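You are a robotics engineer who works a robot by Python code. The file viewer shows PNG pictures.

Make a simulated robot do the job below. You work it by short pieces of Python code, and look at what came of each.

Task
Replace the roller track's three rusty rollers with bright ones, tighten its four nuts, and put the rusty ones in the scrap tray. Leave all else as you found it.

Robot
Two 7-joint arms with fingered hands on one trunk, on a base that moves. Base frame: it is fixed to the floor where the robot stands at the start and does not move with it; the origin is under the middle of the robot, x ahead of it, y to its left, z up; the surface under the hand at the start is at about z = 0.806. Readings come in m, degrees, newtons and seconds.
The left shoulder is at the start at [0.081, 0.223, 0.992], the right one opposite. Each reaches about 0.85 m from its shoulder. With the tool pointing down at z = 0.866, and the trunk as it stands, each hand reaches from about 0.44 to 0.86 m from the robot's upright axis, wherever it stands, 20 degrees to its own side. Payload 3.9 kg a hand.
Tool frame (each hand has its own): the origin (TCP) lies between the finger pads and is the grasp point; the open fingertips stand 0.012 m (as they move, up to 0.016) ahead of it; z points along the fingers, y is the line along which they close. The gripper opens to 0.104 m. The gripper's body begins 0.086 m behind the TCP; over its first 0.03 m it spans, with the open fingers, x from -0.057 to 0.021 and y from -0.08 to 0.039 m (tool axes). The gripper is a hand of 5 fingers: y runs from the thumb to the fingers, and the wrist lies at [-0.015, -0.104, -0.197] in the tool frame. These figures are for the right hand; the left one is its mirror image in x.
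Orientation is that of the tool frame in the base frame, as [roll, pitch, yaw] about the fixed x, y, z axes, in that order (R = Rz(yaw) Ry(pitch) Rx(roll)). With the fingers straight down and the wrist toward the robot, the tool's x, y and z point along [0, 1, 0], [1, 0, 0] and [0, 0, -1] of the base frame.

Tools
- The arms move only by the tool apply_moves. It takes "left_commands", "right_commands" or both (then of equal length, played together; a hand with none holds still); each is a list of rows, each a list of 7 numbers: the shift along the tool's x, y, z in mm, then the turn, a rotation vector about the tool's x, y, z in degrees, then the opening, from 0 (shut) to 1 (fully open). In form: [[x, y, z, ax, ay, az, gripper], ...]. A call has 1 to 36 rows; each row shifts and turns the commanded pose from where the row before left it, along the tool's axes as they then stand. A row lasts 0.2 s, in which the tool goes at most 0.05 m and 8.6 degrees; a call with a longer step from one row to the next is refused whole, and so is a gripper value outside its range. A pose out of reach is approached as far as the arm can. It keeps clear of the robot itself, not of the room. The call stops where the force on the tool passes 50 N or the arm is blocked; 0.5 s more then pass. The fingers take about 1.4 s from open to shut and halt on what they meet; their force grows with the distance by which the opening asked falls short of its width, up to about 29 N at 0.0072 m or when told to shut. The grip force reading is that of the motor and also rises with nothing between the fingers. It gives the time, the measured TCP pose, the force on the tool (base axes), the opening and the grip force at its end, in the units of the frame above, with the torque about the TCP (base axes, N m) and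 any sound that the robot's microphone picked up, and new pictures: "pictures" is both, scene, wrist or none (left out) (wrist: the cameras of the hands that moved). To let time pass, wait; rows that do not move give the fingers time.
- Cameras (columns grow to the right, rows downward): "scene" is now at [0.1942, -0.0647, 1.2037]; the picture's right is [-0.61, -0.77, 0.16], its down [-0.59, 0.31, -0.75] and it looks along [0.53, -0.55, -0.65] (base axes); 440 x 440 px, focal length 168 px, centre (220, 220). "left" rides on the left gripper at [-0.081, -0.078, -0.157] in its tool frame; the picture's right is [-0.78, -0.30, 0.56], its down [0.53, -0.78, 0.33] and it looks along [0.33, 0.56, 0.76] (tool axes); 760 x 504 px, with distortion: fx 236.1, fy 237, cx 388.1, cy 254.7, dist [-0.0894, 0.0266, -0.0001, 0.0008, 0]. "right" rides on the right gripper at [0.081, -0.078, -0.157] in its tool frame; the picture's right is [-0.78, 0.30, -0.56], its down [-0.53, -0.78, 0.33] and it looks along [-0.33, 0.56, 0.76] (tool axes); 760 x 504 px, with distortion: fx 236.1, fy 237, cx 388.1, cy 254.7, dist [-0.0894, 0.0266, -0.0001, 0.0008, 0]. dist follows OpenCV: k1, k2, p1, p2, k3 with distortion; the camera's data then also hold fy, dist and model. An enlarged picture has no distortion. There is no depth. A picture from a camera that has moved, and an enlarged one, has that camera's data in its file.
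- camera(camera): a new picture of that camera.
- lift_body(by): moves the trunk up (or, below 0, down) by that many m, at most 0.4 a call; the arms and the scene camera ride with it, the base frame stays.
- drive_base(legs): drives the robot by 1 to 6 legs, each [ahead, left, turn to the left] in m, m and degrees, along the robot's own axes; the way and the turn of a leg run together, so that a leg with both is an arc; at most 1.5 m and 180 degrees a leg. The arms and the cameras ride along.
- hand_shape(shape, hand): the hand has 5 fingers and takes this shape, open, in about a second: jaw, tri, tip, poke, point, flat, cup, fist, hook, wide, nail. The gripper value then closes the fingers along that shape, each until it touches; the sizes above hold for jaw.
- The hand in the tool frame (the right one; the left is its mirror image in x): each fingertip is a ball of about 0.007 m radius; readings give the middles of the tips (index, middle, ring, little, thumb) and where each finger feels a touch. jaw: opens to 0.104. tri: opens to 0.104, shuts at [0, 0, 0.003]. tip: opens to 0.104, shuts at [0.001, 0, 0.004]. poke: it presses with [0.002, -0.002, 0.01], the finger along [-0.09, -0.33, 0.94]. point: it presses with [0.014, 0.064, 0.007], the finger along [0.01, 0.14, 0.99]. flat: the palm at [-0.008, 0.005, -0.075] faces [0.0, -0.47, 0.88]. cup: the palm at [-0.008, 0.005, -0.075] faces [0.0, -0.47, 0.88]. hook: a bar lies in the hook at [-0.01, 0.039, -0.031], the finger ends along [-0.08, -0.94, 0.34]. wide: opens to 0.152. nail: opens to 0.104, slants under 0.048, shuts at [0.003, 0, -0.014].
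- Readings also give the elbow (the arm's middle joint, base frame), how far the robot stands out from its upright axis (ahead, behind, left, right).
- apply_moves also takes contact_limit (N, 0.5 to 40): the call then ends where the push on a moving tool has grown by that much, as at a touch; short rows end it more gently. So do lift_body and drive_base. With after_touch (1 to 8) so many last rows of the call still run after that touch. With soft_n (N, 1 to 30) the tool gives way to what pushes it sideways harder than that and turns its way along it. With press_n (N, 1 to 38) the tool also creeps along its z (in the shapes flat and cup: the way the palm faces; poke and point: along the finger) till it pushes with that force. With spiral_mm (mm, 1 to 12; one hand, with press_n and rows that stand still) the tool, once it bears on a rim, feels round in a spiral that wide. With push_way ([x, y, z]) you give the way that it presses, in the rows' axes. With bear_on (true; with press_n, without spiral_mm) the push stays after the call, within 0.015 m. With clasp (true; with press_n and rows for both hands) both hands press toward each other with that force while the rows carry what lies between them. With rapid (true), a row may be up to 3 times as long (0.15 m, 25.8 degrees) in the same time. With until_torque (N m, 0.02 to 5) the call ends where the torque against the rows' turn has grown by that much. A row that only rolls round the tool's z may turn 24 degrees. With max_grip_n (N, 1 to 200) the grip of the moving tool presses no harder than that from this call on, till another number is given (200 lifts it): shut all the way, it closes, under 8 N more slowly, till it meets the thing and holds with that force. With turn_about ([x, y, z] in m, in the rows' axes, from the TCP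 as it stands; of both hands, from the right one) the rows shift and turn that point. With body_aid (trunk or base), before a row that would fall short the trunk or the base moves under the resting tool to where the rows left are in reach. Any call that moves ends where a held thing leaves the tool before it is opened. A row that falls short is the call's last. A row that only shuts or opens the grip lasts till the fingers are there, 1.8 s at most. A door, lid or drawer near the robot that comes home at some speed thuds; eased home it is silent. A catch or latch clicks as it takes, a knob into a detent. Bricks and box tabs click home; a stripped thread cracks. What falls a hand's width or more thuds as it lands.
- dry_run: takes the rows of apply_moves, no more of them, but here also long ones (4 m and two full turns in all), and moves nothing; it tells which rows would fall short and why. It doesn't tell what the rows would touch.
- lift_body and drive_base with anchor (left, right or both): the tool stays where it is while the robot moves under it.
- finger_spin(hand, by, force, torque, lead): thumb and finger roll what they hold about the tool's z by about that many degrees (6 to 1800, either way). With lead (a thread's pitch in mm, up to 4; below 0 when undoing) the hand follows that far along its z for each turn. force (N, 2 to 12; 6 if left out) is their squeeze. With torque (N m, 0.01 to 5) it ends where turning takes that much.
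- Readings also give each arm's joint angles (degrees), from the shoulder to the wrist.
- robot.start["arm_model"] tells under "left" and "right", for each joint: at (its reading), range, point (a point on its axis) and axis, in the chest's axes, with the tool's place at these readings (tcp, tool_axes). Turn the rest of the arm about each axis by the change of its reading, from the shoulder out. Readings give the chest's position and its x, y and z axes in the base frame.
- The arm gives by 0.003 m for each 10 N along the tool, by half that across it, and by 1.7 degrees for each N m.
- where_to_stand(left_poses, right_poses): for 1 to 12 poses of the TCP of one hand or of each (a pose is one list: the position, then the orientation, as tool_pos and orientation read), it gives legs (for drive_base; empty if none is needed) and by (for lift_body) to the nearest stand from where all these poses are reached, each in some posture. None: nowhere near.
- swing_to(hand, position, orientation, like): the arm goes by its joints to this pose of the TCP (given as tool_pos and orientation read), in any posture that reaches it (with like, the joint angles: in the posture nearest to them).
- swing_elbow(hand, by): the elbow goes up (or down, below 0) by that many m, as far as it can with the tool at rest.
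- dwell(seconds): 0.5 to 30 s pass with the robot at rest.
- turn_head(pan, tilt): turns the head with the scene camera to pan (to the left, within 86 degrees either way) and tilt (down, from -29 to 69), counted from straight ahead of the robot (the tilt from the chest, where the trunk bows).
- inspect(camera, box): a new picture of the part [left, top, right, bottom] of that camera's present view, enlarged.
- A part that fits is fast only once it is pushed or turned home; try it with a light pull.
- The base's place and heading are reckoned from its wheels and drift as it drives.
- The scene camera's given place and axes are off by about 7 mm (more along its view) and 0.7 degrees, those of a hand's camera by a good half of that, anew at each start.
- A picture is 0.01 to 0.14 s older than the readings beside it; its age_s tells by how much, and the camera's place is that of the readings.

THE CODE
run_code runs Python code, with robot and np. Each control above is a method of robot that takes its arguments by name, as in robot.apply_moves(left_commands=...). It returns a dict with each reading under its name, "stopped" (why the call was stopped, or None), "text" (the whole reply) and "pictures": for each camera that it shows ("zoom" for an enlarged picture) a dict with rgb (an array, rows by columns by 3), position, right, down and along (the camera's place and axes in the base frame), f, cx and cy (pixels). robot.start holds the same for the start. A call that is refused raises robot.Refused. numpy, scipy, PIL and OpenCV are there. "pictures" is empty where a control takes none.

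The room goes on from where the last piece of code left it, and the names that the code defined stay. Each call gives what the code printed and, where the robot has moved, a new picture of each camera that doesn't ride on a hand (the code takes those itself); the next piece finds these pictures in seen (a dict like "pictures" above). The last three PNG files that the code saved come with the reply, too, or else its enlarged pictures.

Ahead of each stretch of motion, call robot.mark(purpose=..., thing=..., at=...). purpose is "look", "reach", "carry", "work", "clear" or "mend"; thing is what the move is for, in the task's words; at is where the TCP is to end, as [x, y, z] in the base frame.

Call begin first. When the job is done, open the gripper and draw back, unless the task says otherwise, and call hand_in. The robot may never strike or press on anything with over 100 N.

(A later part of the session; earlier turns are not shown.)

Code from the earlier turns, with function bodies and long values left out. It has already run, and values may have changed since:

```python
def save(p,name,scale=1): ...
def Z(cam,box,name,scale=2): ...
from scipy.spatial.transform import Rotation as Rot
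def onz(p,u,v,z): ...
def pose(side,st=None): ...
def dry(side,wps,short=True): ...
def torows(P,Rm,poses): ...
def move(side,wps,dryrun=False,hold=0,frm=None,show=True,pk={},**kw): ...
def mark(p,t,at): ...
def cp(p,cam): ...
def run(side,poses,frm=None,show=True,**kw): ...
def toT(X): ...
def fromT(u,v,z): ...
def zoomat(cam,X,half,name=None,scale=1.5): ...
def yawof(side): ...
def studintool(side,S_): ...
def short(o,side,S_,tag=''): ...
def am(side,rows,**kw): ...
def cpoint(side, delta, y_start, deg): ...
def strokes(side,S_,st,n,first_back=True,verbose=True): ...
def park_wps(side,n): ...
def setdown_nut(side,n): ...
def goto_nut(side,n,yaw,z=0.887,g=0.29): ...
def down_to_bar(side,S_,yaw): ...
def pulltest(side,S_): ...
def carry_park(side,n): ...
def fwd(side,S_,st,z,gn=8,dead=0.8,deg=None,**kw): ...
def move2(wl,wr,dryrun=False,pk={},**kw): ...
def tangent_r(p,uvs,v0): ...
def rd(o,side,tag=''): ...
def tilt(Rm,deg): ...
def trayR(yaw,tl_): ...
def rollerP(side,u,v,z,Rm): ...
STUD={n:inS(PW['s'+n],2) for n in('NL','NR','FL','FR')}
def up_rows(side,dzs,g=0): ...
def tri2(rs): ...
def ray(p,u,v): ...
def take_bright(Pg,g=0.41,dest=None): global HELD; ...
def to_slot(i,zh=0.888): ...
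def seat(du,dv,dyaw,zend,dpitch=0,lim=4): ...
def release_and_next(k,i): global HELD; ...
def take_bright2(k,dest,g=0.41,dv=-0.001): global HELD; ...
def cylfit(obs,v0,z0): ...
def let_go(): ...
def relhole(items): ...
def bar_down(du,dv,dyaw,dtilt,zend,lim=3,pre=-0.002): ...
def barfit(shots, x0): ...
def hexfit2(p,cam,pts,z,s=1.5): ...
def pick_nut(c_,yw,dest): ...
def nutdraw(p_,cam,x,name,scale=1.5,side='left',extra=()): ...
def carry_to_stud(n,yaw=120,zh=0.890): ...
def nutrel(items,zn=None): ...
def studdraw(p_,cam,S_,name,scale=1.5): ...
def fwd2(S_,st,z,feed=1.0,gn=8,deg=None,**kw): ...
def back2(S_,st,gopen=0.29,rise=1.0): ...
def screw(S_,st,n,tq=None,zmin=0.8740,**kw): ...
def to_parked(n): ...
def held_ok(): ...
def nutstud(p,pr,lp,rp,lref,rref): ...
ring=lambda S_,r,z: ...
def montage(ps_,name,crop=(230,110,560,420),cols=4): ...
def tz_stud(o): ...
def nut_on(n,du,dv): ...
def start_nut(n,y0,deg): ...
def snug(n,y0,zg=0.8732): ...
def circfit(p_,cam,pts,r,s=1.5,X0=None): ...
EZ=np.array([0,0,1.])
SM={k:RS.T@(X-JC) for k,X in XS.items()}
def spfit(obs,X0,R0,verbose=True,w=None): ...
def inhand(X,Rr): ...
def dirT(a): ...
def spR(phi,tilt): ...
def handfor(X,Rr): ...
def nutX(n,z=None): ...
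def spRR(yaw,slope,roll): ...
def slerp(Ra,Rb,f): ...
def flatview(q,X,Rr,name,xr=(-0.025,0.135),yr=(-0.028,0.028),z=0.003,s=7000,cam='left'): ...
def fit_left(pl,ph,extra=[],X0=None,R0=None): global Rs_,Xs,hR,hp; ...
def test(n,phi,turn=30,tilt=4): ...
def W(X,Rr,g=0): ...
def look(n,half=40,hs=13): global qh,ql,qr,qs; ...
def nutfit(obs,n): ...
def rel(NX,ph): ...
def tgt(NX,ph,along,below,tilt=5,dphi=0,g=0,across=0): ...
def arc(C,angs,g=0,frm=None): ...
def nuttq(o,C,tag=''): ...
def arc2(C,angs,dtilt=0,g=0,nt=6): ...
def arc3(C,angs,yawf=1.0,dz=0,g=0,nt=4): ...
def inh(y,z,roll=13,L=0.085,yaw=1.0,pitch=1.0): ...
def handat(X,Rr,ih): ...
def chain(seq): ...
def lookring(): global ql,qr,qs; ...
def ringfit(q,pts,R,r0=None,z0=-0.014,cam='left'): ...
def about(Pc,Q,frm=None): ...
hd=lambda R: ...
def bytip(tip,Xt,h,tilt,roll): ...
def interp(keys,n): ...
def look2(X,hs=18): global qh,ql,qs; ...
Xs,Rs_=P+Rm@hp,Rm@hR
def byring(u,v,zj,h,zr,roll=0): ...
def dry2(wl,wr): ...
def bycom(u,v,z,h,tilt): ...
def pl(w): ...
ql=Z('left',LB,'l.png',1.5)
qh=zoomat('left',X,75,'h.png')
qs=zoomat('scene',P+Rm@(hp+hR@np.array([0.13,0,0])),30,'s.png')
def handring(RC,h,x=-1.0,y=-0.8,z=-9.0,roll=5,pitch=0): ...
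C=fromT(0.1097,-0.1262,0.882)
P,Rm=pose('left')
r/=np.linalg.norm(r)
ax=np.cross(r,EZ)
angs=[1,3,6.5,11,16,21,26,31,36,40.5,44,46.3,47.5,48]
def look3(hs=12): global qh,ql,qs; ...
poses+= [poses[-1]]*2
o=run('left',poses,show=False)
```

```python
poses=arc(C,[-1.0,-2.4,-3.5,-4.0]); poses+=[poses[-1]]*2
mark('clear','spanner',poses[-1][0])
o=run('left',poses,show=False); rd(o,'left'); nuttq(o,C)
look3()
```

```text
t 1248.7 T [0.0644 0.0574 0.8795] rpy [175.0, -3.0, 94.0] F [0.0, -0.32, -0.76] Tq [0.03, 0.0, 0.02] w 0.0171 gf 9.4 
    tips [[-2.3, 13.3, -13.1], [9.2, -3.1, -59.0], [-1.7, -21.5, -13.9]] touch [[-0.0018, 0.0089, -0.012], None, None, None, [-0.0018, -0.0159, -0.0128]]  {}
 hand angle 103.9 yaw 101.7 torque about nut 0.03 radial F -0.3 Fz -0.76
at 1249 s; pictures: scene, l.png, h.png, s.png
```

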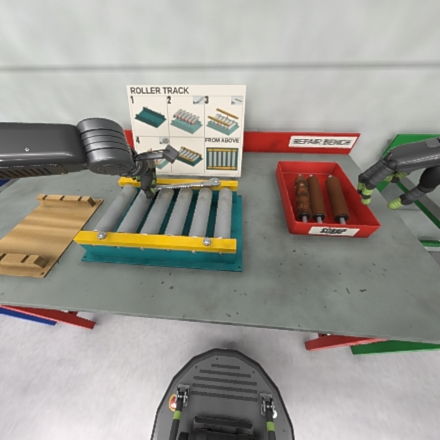

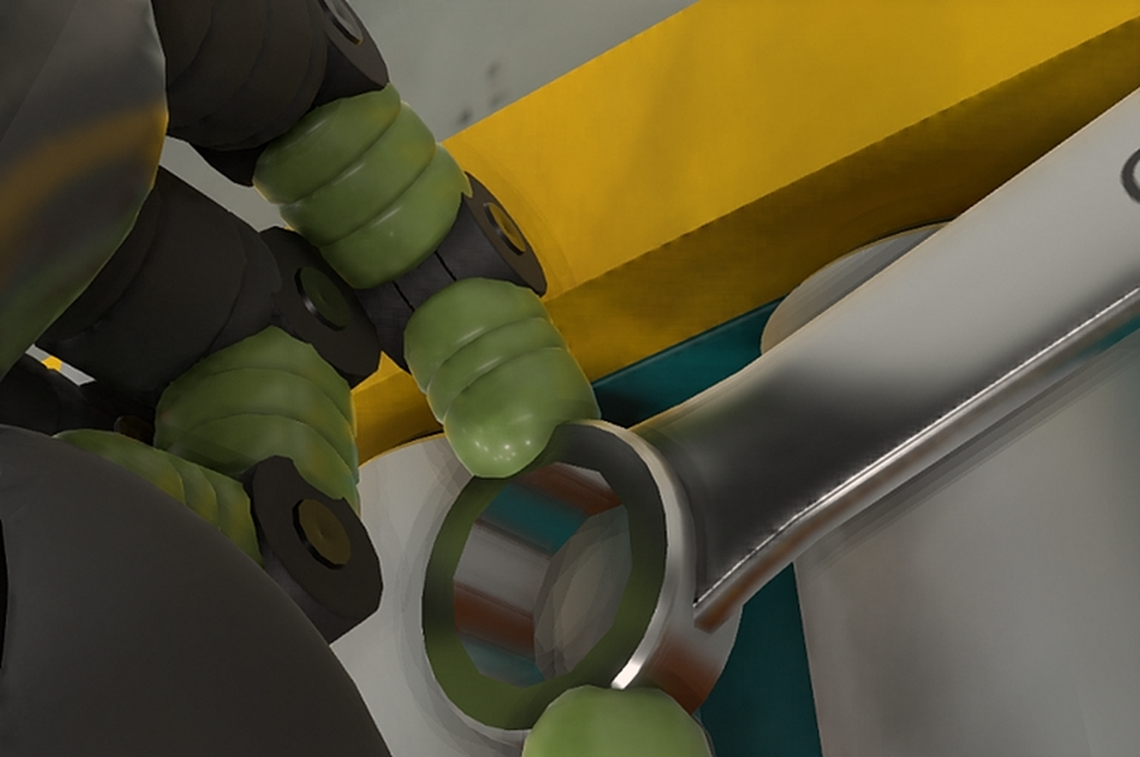

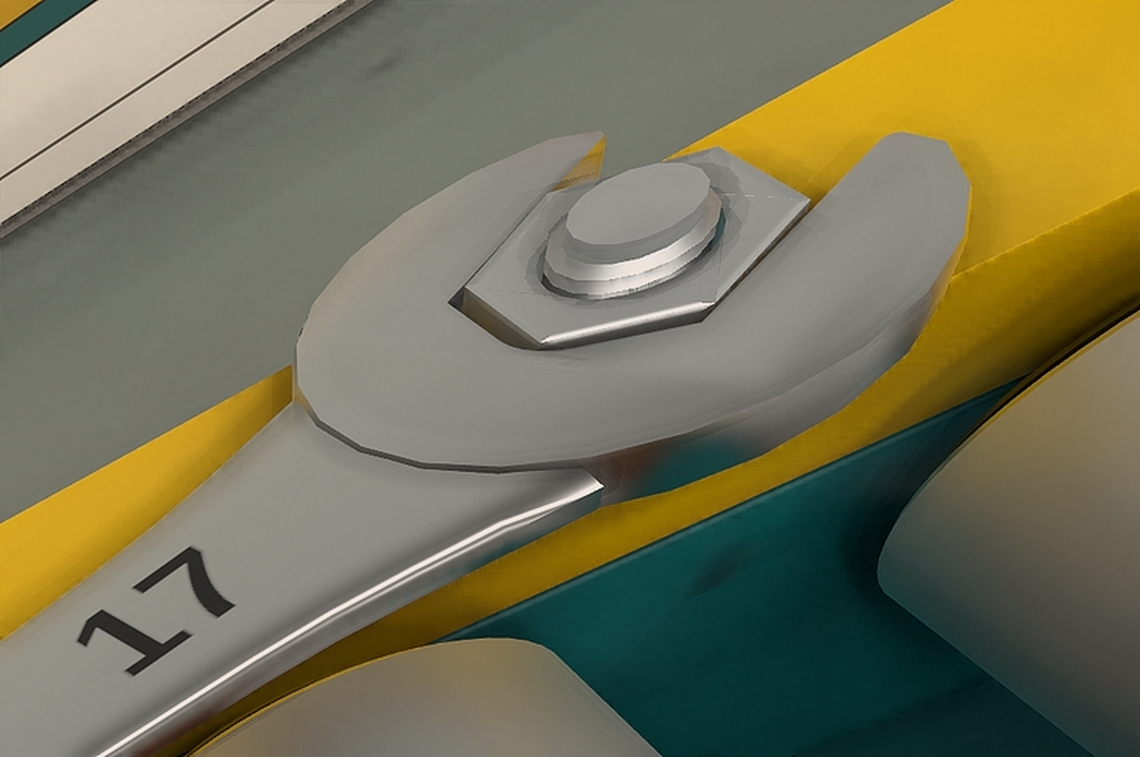

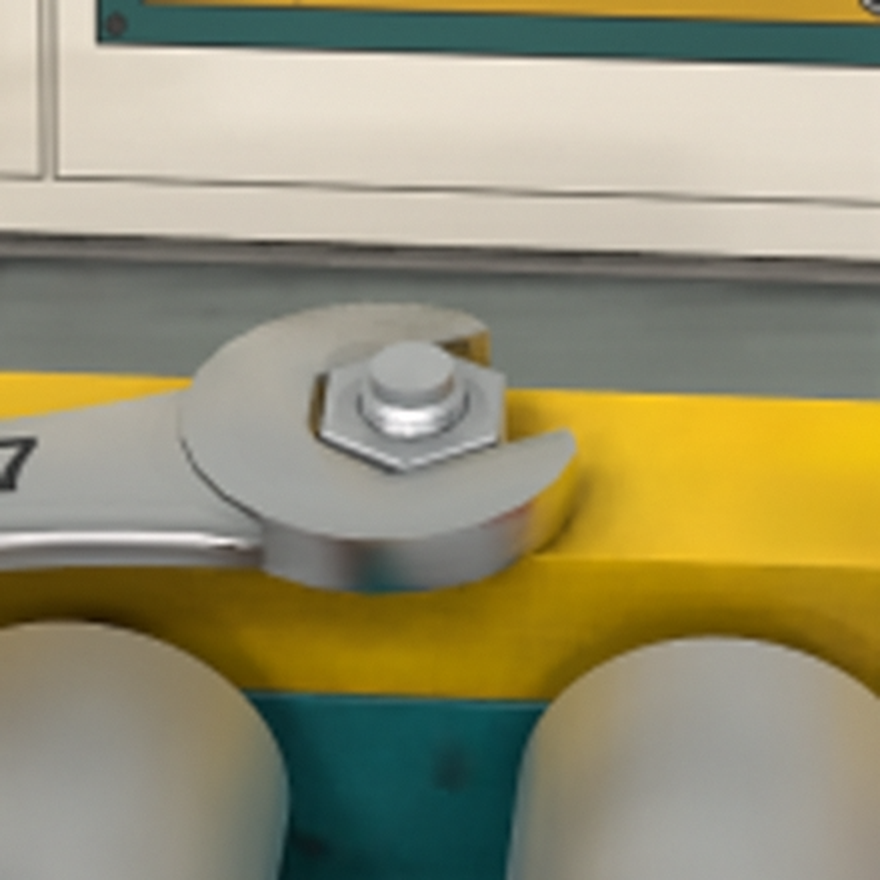

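```python
cs=cp(qs,'scene'); ch=cp(qh,'left')
L6=[(549,194),(464,288),(541,341),(717,302),(812,199),(718,146)]
S6=[None,(329,372),(321,431),(410,468),(499,439),(504,377)]
nutfit([(ch,1.5,L6)],'FR'); nutfit([(cs,2,S6)],'FR')
NX2,an2=nutfit([(ch,1.5,L6),(cs,2,S6)],'FR')
hp,hR=inh(-3.5,-11,roll=-4,L=0.1875,yaw=-2,pitch=0)
fit_left({'ring':(543,574)},{'tipA':(603,134),'inA':(448,303),'tipB':(896,133),'7cor':(193,546),'7bot':(235,607),'1top':(101,611)},
 extra=[(cs,2,k,v) for k,v in {'tipA':(488,331),'inA':(316,374),'tipB':(571,429),'7cor':(36,440)}.items()])
rel(NX2,an2+120); print(hd(Rs_))
NXL=np.r_[STUD['FL'][:2],0.886]
qs2=zoomat('scene',NXL,8,'s2.png'); qr=zoomat('right',NXL,10,'r.png')
```

```text
nut [ 0.1074 -0.124   0.886 ] ang 1.2 mod 1.2 r 9.69 rms 0.11
nut [ 0.1088 -0.1248  0.886 ] ang 1.4 mod 1.4 r 9.76 rms 0.16
nut [ 0.1082 -0.1244  0.8855] ang 1.3 mod 1.3 r 9.72 rms 0.5
res mm [-0.69  0.7  -0.03 -0.78 -0.16 -0.66  0.01 -0.82 -0.04 -0.28 -1.    0.04 -0.65  0.29  0.25  0.89  0.14  1.21  0.07  1.07  0.37  1.01]
JC [ 0.1082 -0.1238  0.881 ] in hand [-185.9397    7.0428  -10.6717] roll -7.3 axis [ 0.999 -0.047  0.012] shank mid at grip [-0.1127 -4.1907 -8.7169]
jaw ang 119.8 tilt 2.6 roll 1.6 | JC from nut: along 0.5 across -0.3 below nut top 4.5
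104.36328754877219
at 1249 s; pictures: s2.png, r.png
```

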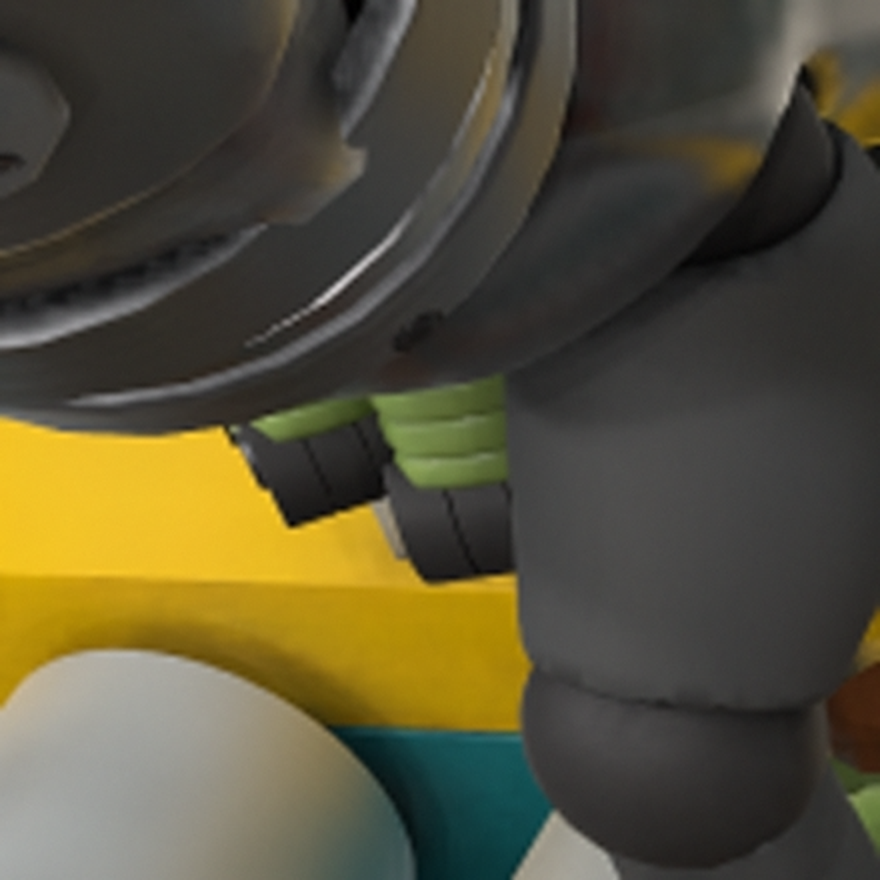

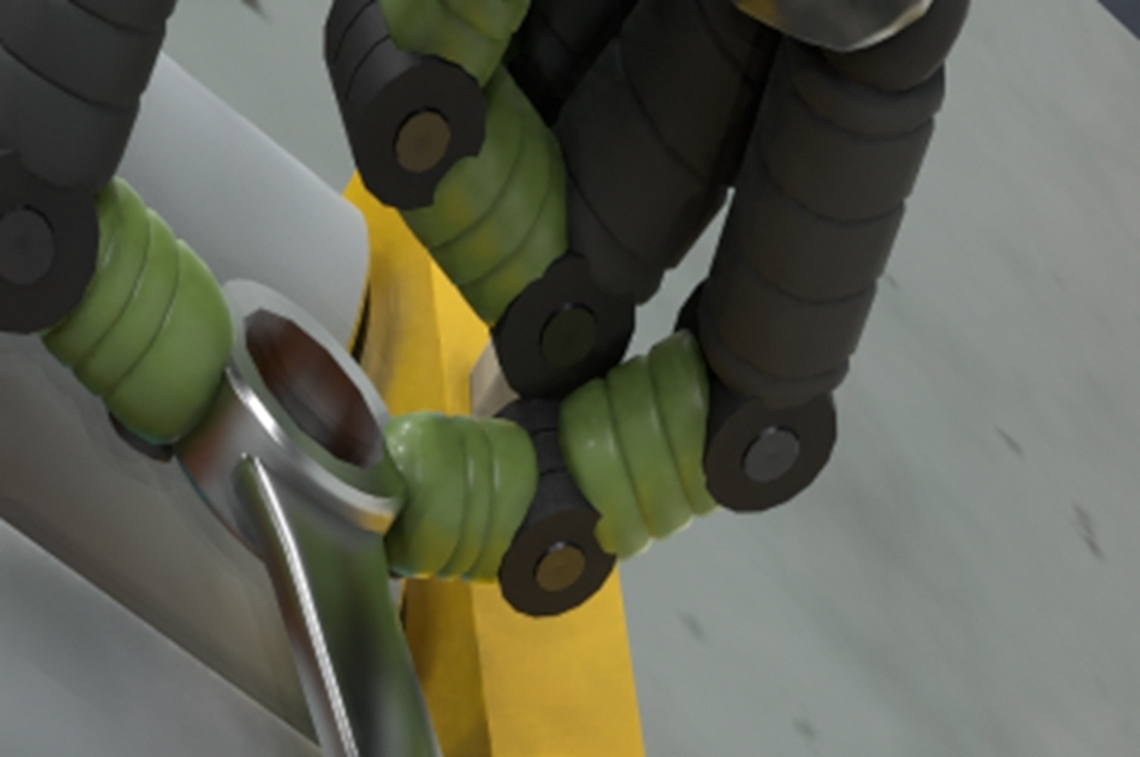

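```python
P,Rm=pose('left')
poses=[]
for d,b in ((0.3,0.6),(2,1.0),(5,1.0),(9,1.0),(13.5,1.0),(17.5,1.0),(20,1.0),(21,1.0)):
    a,r=about(NX2,Rot.from_euler('z',b,degrees=True).as_matrix()); poses.append((a+dirT(121)*d/1000,r,0))
mark('carry','spanner',poses[-1][0])
o=run('left',poses,show=False,contact_limit=3); rd(o,'left')
if not o['stopped']:
    def byjc(u,v,h,tilt,roll=-0.7): return W(fromT(u,v,0.881+0.014*np.sin(np.radians(tilt))),spRR(h,tilt,roll))
    K=[(0.099,-0.092,111,3),(0.102,-0.06,128,3.3),(0.103,-0.018,147,3.7),(0.102,0.025,163,4),(0.097,0.065,178,4.3),(0.0915,0.093,188,4.5)]
    wps=[byjc(*k) for k in K]
    for w in wps: print(toT(w[0]))
    print(dry('left',[w[:2] for w in wps]+[tgt(NXL,208.5,a,4,4.5)[:2] for a in (23,0)]+[tgt(NXL,208.5-a,0,4,4)[:2] for a in (30,60,98)]).split('\n')[0])
C0=C; C=NX2+dirT(121)*0.01; look3(14)
```

```text
t 1250.8 T [0.0503 0.0762 0.8784] rpy [175.1, -2.7, 94.8] F [0.2, -0.2, -1.3] Tq [0.04, -0.03, 0.05] w 0.0171 gf 9.5 
    tips [[-2.3, 13.3, -13.1], [9.2, -3.1, -59.0], [-1.7, -21.5, -13.9]] touch [[-0.0019, 0.0087, -0.0118], None, None, None, [-0.0023, -0.0166, -0.0124]]  {}
[0.0349 0.083  0.8834]
[-0.0105  0.0886  0.8845]
[-0.0517  0.0859  0.8859]
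[-0.0753  0.0822  0.8869]
[-0.089   0.0744  0.888 ]
[-0.0933  0.0699  0.8887]
every row is in reach
at 1251 s; pictures: scene, l.png, h.png, s.png
```

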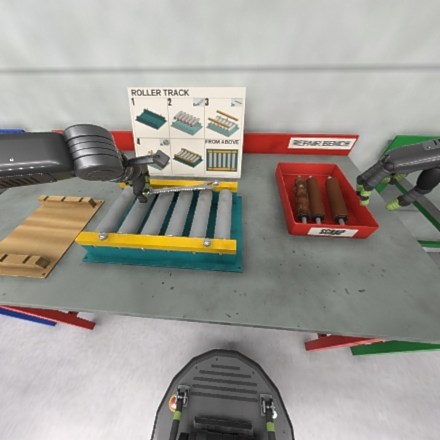

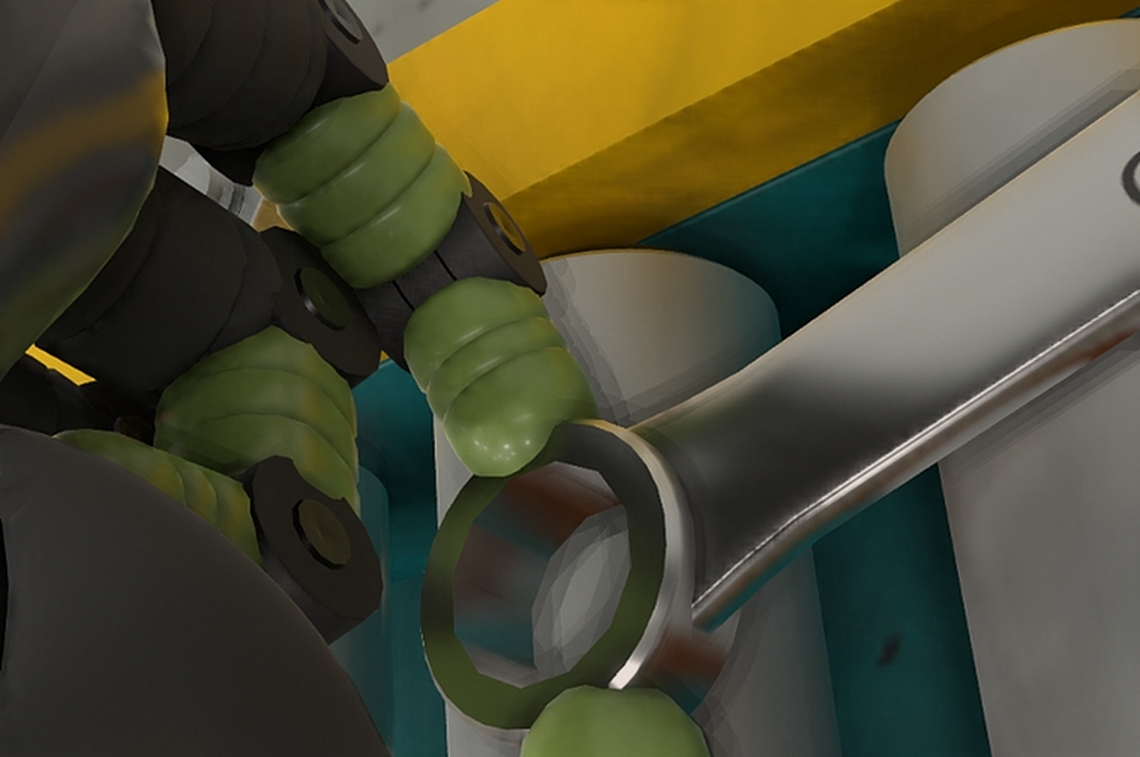

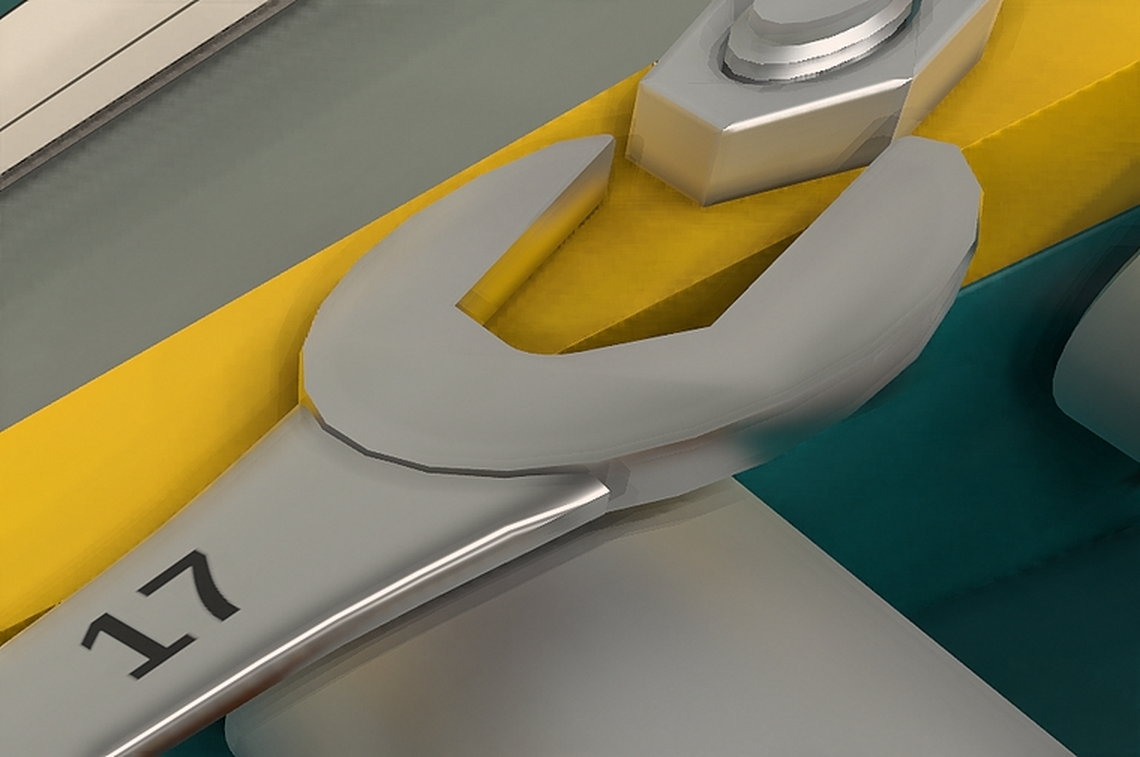

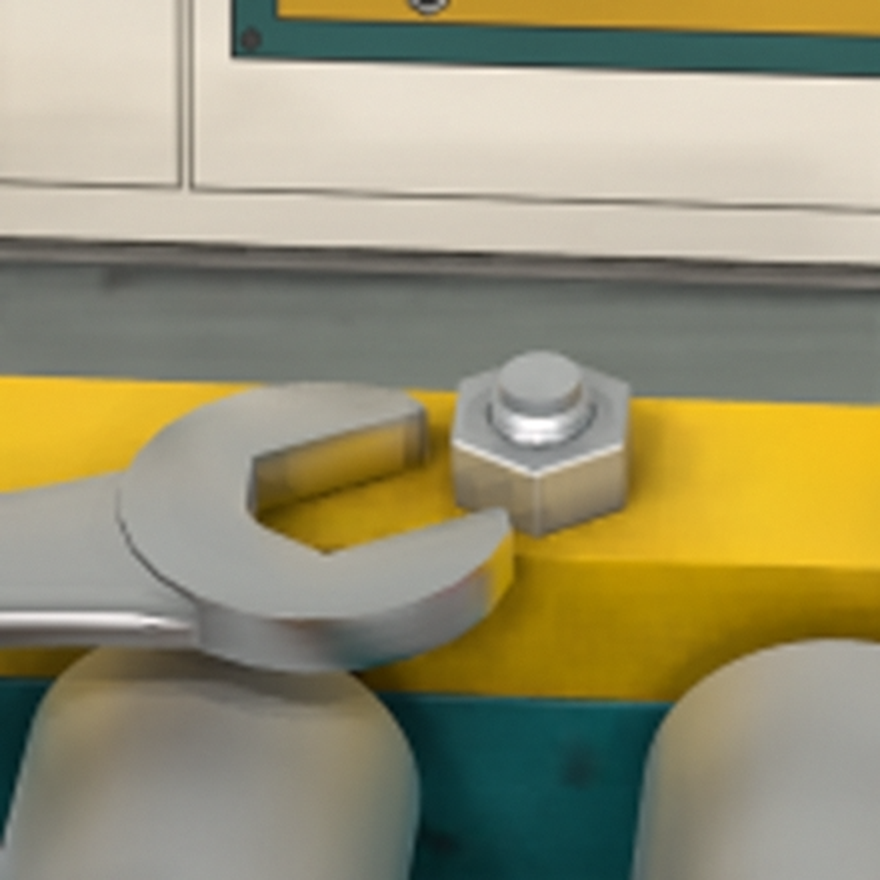

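```python
K=[(0.099,-0.092,111,3,2.5),(0.102,-0.06,128,3.3,2.0),(0.103,-0.018,147,3.7,1.0),(0.102,0.025,163,4,0),(0.0985,0.06,176,4.3,-0.5)]
wps=[byjc(*k) for k in K]
mark('carry','spanner',wps[-1][0])
o=move('left',wps,show=False,pk=dict(step=0.012,astep=5,blend=0.015)); rd(o,'left')
P,Rm=pose('left'); X=P+Rm@hp; C=X; look3(14); qr=zoomat('right',(X+NXL)/2,18,'r.png'); qh2=zoomat('left',NXL,25,'h2.png'); save(ql,'l.png',1.5); save(qh,'h.png',1.5); save(qr,'r.png',1.5)
```

```text
t 1254.7 T [-0.0862  0.0761  0.8875] rpy [172.5, -5.3, 165.9] F [-1.1, 0.2, -1.0] Tq [-0.03, 0.0, 0.01] w 0.0171 gf 8.9 
    tips [[-2.3, 13.3, -13.1], [9.2, -3.1, -59.0], [-1.7, -21.5, -13.9]] touch [[-0.002, 0.0091, -0.0135], None, None, None, [-0.0009, -0.0161, -0.0128]]  {}
at 1255 s; pictures: scene, l.png, h.png, r.png
```

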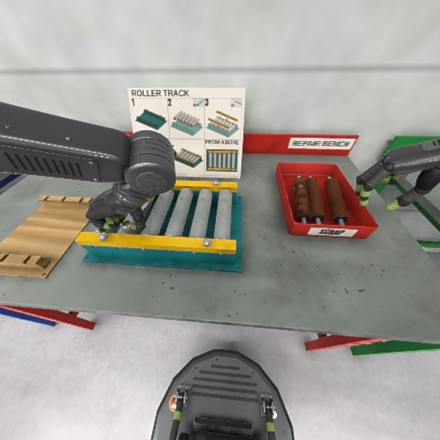

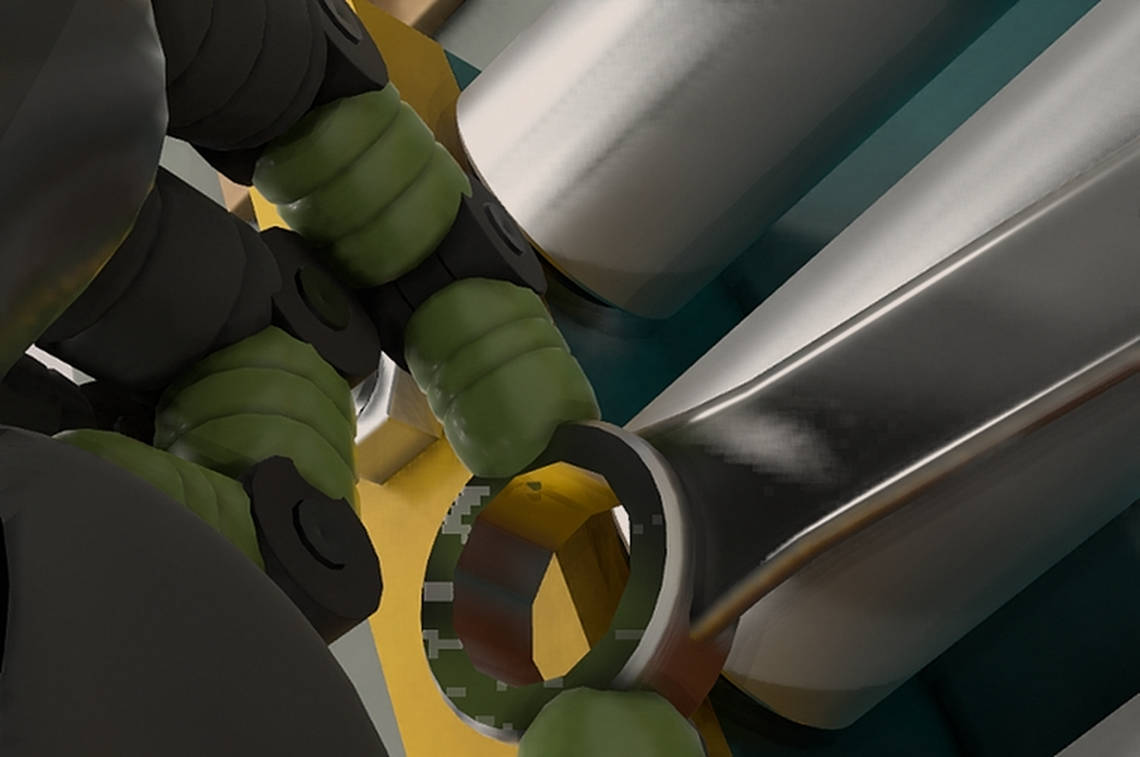

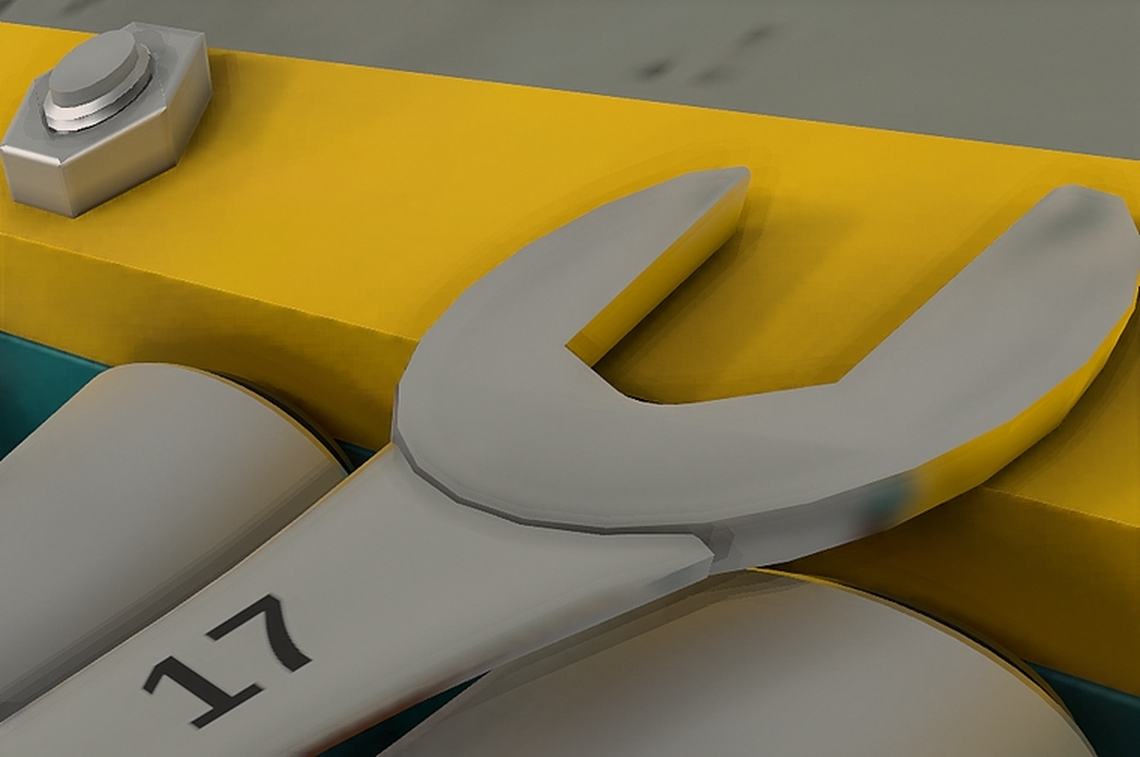

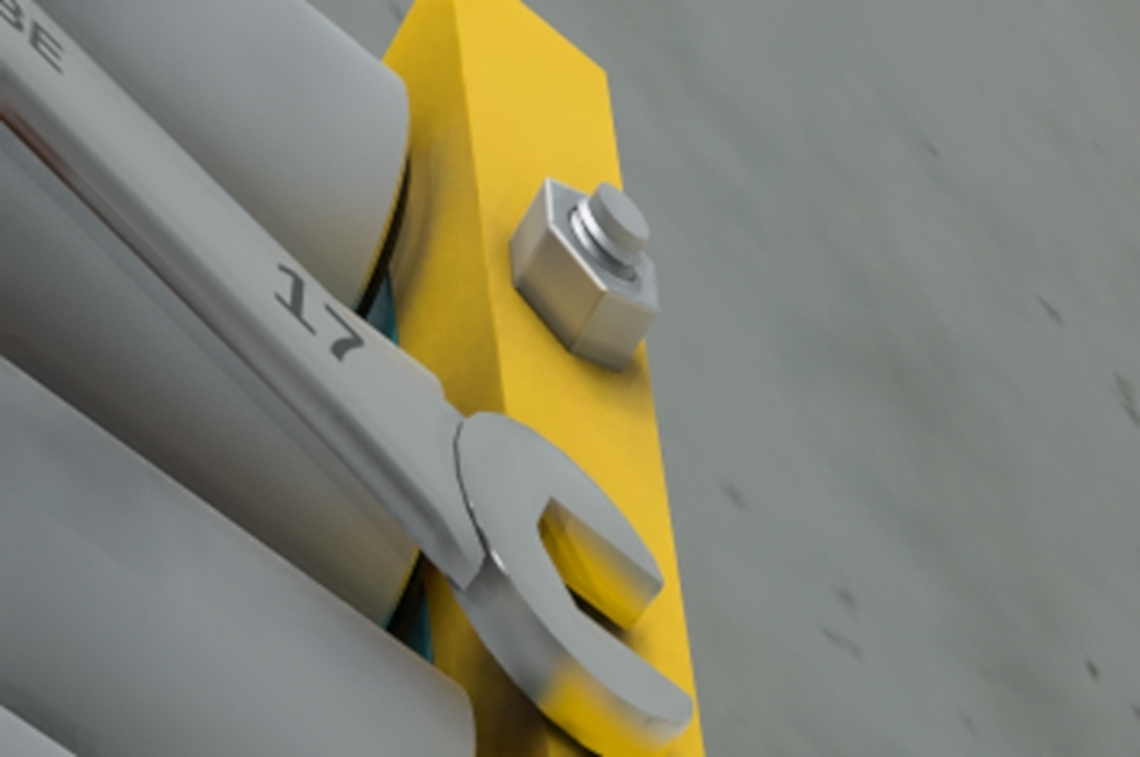

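```python
save(qh2,'h2.png',1.5); save(qs,'s.png',2)
```

```text
at 1255 s; pictures: h2.png, s.png
```

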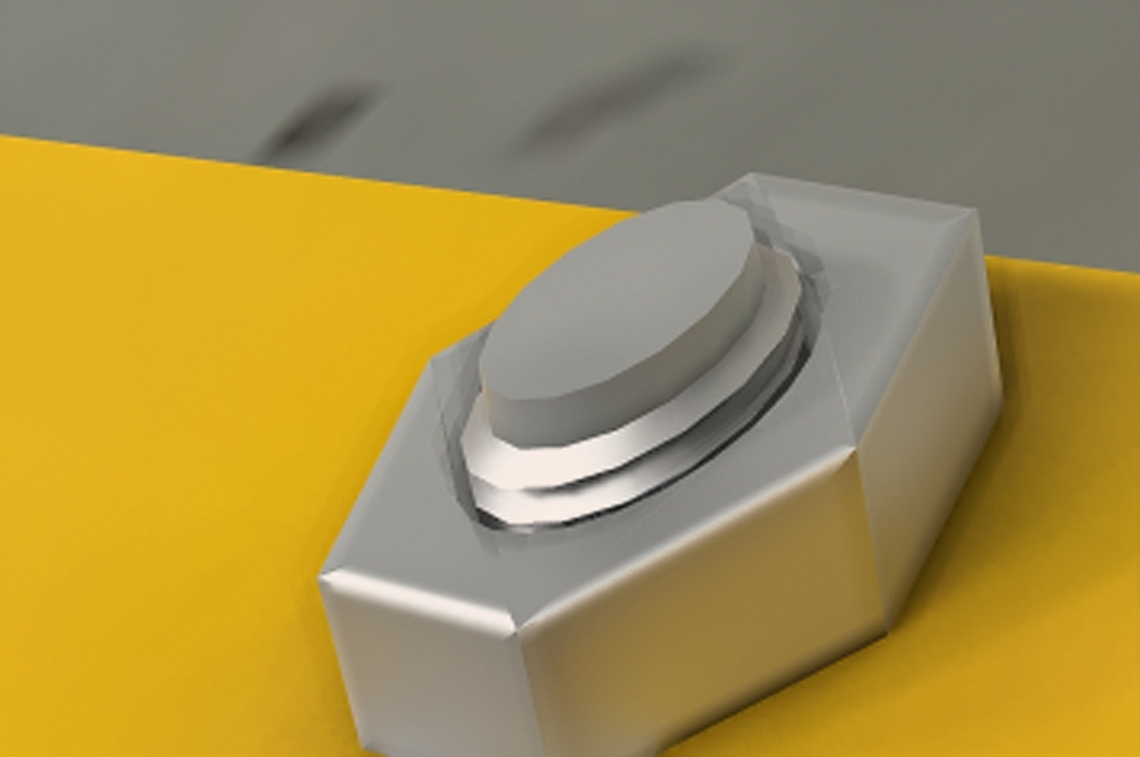

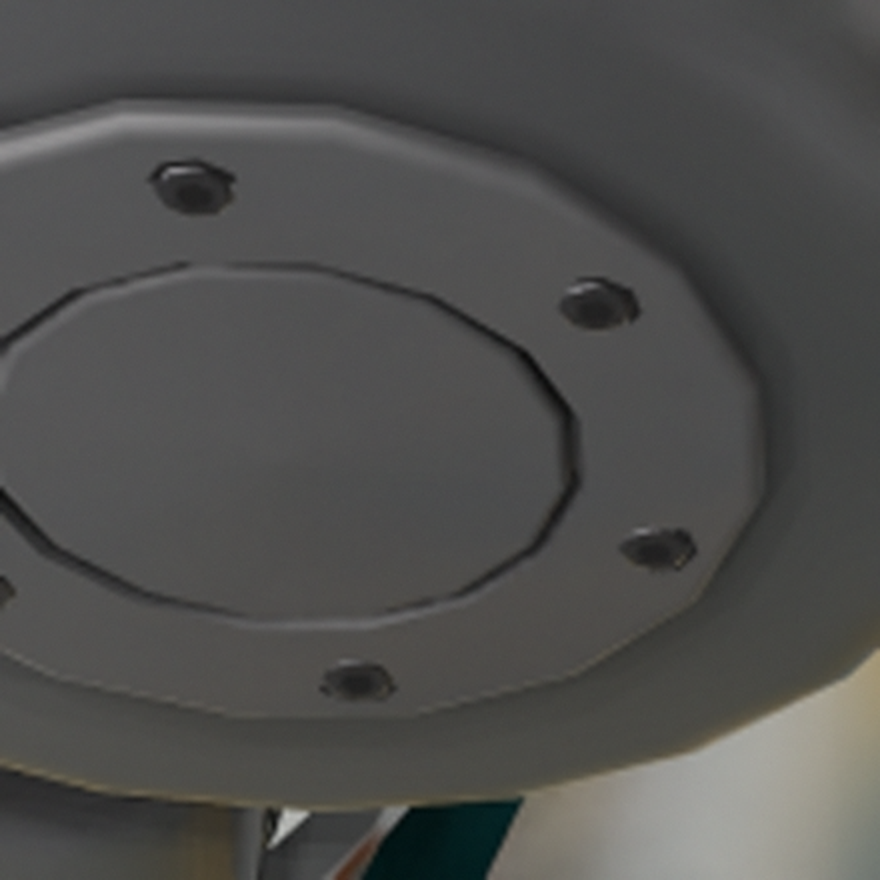

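```python
cr=cp(qr,'right'); ch2=cp(qh2,'left')
L6=[(751,173),(431,357),(319,576),(518,633),(855,448),(976,209)]
R6=[None,None,(547,178),(550,226),(607,290),(658,310)]
nutfit([(ch2,1.5,L6)],'FL')
NXL,anL=nutfit([(ch2,1.5,L6),(cr,1.5,R6)],'FL')
fit_left({'ring':(542,574)},{'tipA':(748,171),'inA':(565,346),'inB':(838,382),'tipB':(1066,185),'7cor':(275,594),'7bot':(313,660),'1top':(167,655)},
 extra=[(cr,1.5,k,v) for k,v in {'tipA':(661,584),'inA':(553,498),'tipB':(691,703),'7cor':(365,341)}.items()])
rel(NXL,anL+180); print(hd(Rs_))
for k in ('tipA','tipB'): print(k,toT(Xs+Rs_@(SM[k]*[1,1,-1])))
# bar's inner top edge as seen by the left camera
ch=cp(qh,'left'); print([toT(onz(ch,u/1.5,v/1.5,0.8778)) for u,v in ((0,232),(410,339),(990,489),(1135,526))])
```

```text
nut [0.1091 0.1206 0.886 ] ang 27.5 mod 27.5 r 9.67 rms 0.06
nut [0.1102 0.1218 0.8851] ang 28.3 mod 28.3 r 9.64 rms 0.53
res mm [-0.87  0.46  0.18 -1.06  0.11 -0.75  0.22 -0.52  0.24 -0.35 -0.04 -0.51 -0.88  0.15  0.03  0.34 -0.58  0.35 -1.29 -0.03 -0.95  0.02 -1.24  0.7 ]
JC [0.101  0.0482 0.8815] in hand [-188.9428   -5.3826  -12.3429] roll -6.5 axis [1.    0.014 0.009] shank mid at grip [  0.0364  -5.2919 -10.9077]
jaw ang 188.2 tilt 4.5 roll -2.2 | JC from nut: along 42.9 across 60.5 below nut top 3.5
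172.79189780512795
tipA [0.1127 0.0593 0.8776]
tipB [0.1152 0.041  0.8769]
[array([0.0973, 0.1236, 0.8778]), array([0.0971, 0.0722, 0.8778]), array([0.0971, 0.0279, 0.8778]), array([0.0971, 0.0198, 0.8778])]
at 1255 s; pictures: none, as the robot has not moved
```

```python
NXL=fromT(0.1095,0.1210,0.886); PHL=207.7
wps=[byjc(0.0945,0.072,180.5,4.5,-0.3),byjc(0.0895,0.092,187,4.5,-0.3),byjc(0.0895,0.1105,192.3,4.5,-0.3)]
print(dry('left',[w[:2] for w in wps]).split('\n')[0],[toT(w[0]) for w in wps])
mark('carry','spanner',wps[-1][0])
o=move('left',wps,show=False,pk=dict(step=0.006,astep=2.5,blend=0.005)); rd(o,'left')
def look4():
    global ql,qh,qr
    P,Rm=pose('left'); X=P+Rm@hp
    ql=Z('left',[320,235,450,321],'l.png',1.5); qh=Z('left',[575,65,755,184],'h.png',1.5); qr=zoomat('right',(X+NXL)/2,13,'r.png')
look4()
```

```text
every row is in reach [array([-0.0948,  0.0744,  0.8868]), array([-0.0989,  0.0729,  0.8868]), array([-0.0963,  0.0741,  0.8868])]
 t 1257.2 T [-0.0957  0.0746  0.8877] rpy [172.9, -4.8, -174.9] F [-0.4, -0.2, -0.5] Tq [-0.02, -0.03, -0.04] w 0.0171 gf 9.2 
    tips [[-2.3, 13.3, -13.1], [9.2, -3.1, -59.0], [-1.7, -21.5, -13.9]] touch [[-0.0023, 0.0095, -0.0128], None, None, None, [-0.0022, -0.0156, -0.0124]]  {}
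at 1257 s; pictures: scene, l.png, h.png, r.png
```

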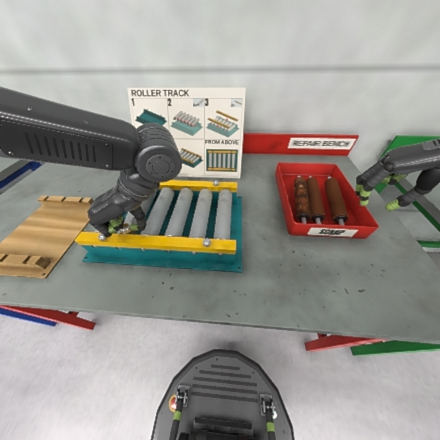

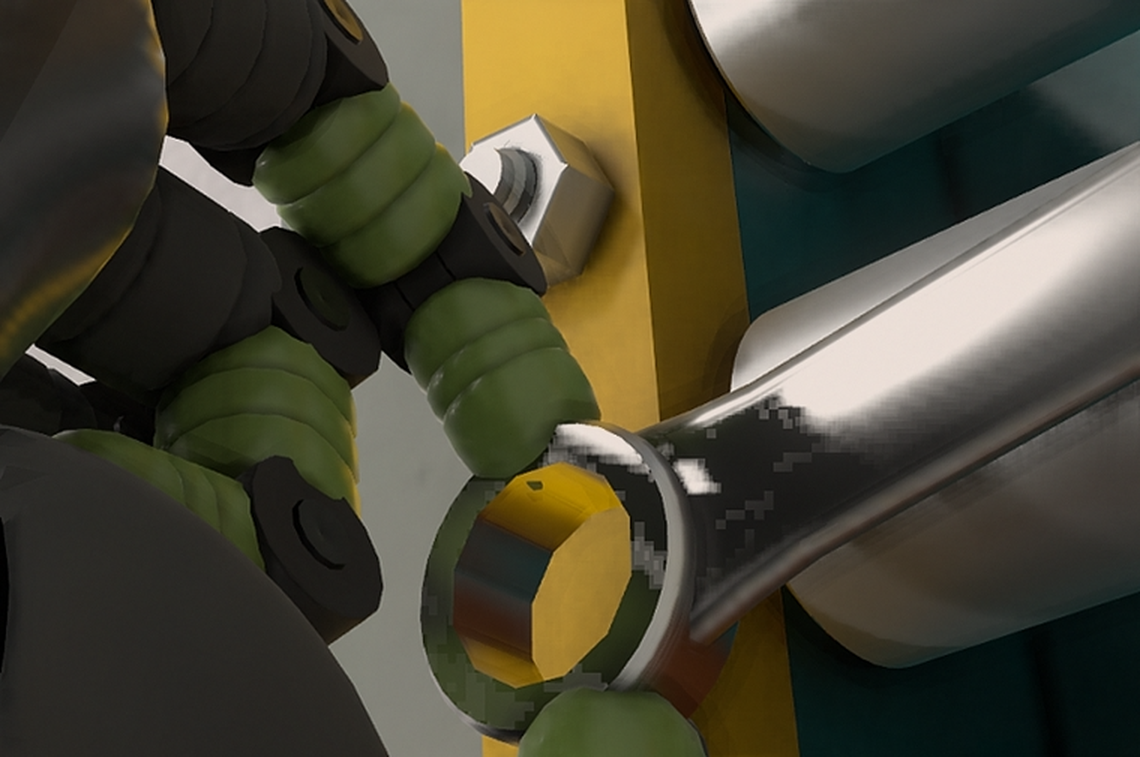

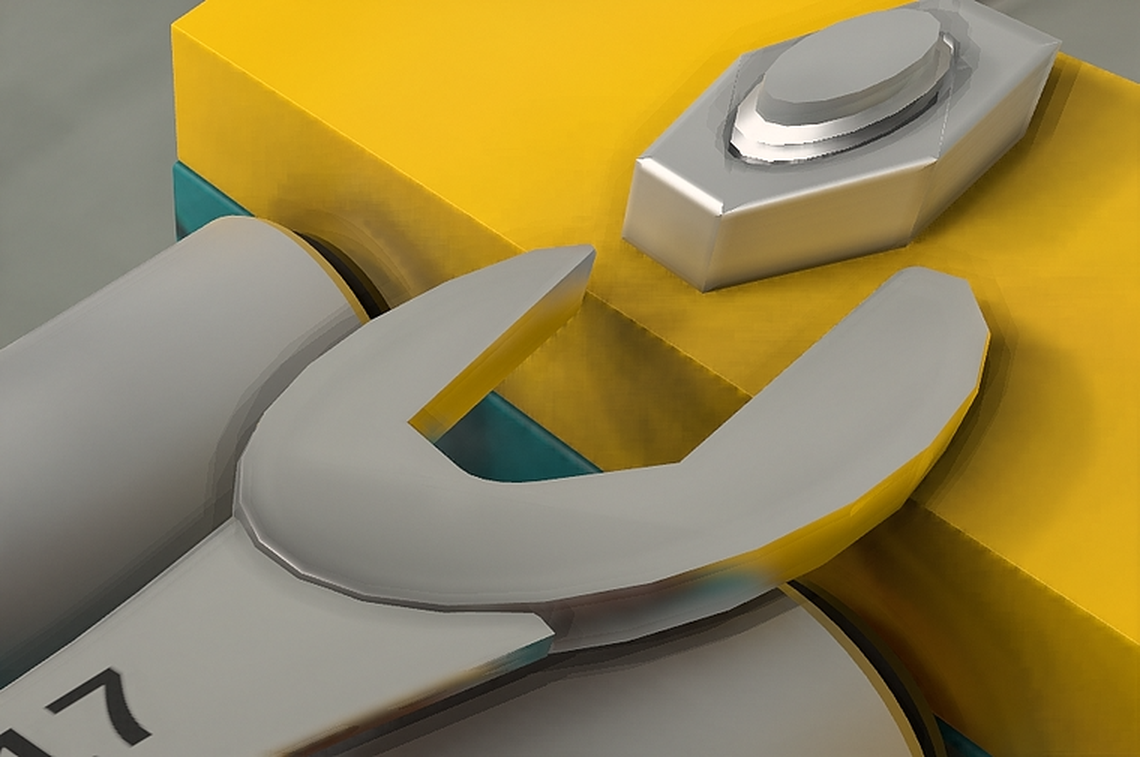

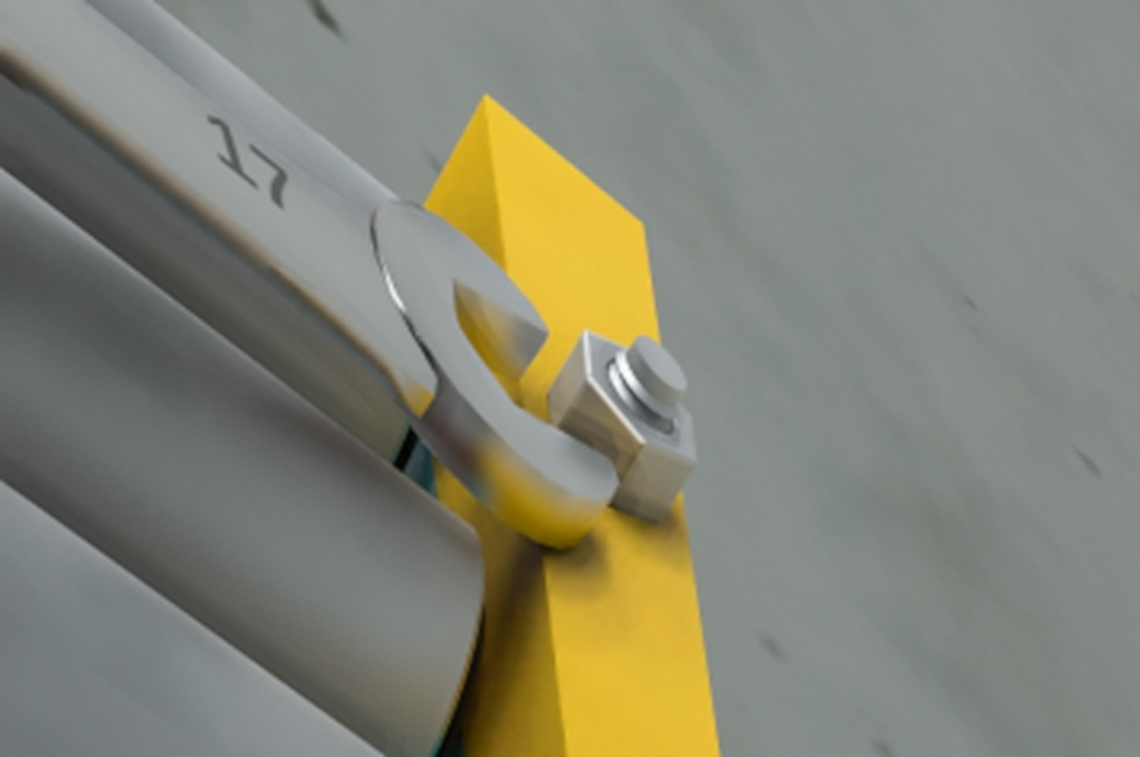

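```python
cr=cp(qr,'right'); ch=cp(qh,'left')
L6=[None,(743,55),(637,159),(721,213),(938,159),(1061,41)]
R6=[None,None,(586,331),(589,376),(643,442),(695,463)]
NXl,anl=nutfit([(ch,1.5,L6)],'FL')
NXL2,anL=nutfit([(ch,1.5,L6),(cr,1.5,R6)],'FL')
pl_={'ring':(542,574)}; ph_={'tipA':(593,248),'inA':(408,422),'inB':(681,463),'tipB':(909,267),'7cor':(112,667),'7bot':(151,735)}
fit_left(pl_,ph_,extra=[(cr,1.5,k,v) for k,v in {'tipA':(546,334),'inA':(455,280),'inB':(517,408),'tipB':(612,463),'7cor':(288,176)}.items()])
rel(NXL2,anL+180); print(hd(Rs_))
for k in ('tipA','tipB'): print(k,toT(Xs+Rs_@(SM[k]*[1,1,-1])))
# left camera alone, jaw tops at their known heights
pts={k:onz(ch,ph_[k][0]/1.5,ph_[k][1]/1.5,z) for k,z in (('tipA',0.8849),('tipB',0.8843),('inA',0.8862),('inB',0.8857))}
for k,X in pts.items(): d=X-NXl; print(k,round(d@dirT(anl+180)*1000,1),round(d@dirT(anl+270)*1000,1))
```

```text
nut [0.1091 0.1205 0.886 ] ang 28.0 mod 28.0 r 9.68 rms 0.12
nut [0.1096 0.121  0.8854] ang 28.2 mod 28.2 r 9.66 rms 0.62
res mm [-0.92  0.65  0.38 -0.85  0.19 -0.58  0.44 -0.8   1.01 -0.61  0.33 -0.27 -0.74  0.15 -0.78  0.11 -1.62 -0.18 -1.64 -0.18 -1.18  0.11 -1.63  0.13]
JC [0.0882 0.1067 0.882 ] in hand [-186.3139   -8.2715  -11.021 ] roll -6.8 axis [1.    0.019 0.005] shank mid at grip [  0.0479  -7.2693 -10.3605]
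jaw ang 207.2 tilt 4.4 roll -1.4 | JC from nut: along 25.6 across 2.6 below nut top 3.4
-168.26623930823257
tipA [0.0956 0.121  0.8779]
tipB [0.104  0.1045 0.8775]
tipA 12.1 -6.1
tipB 12.2 12.0
inA 30.3 -6.1
inB 30.7 11.5
at 1257 s; pictures: none, as the robot has not moved
```

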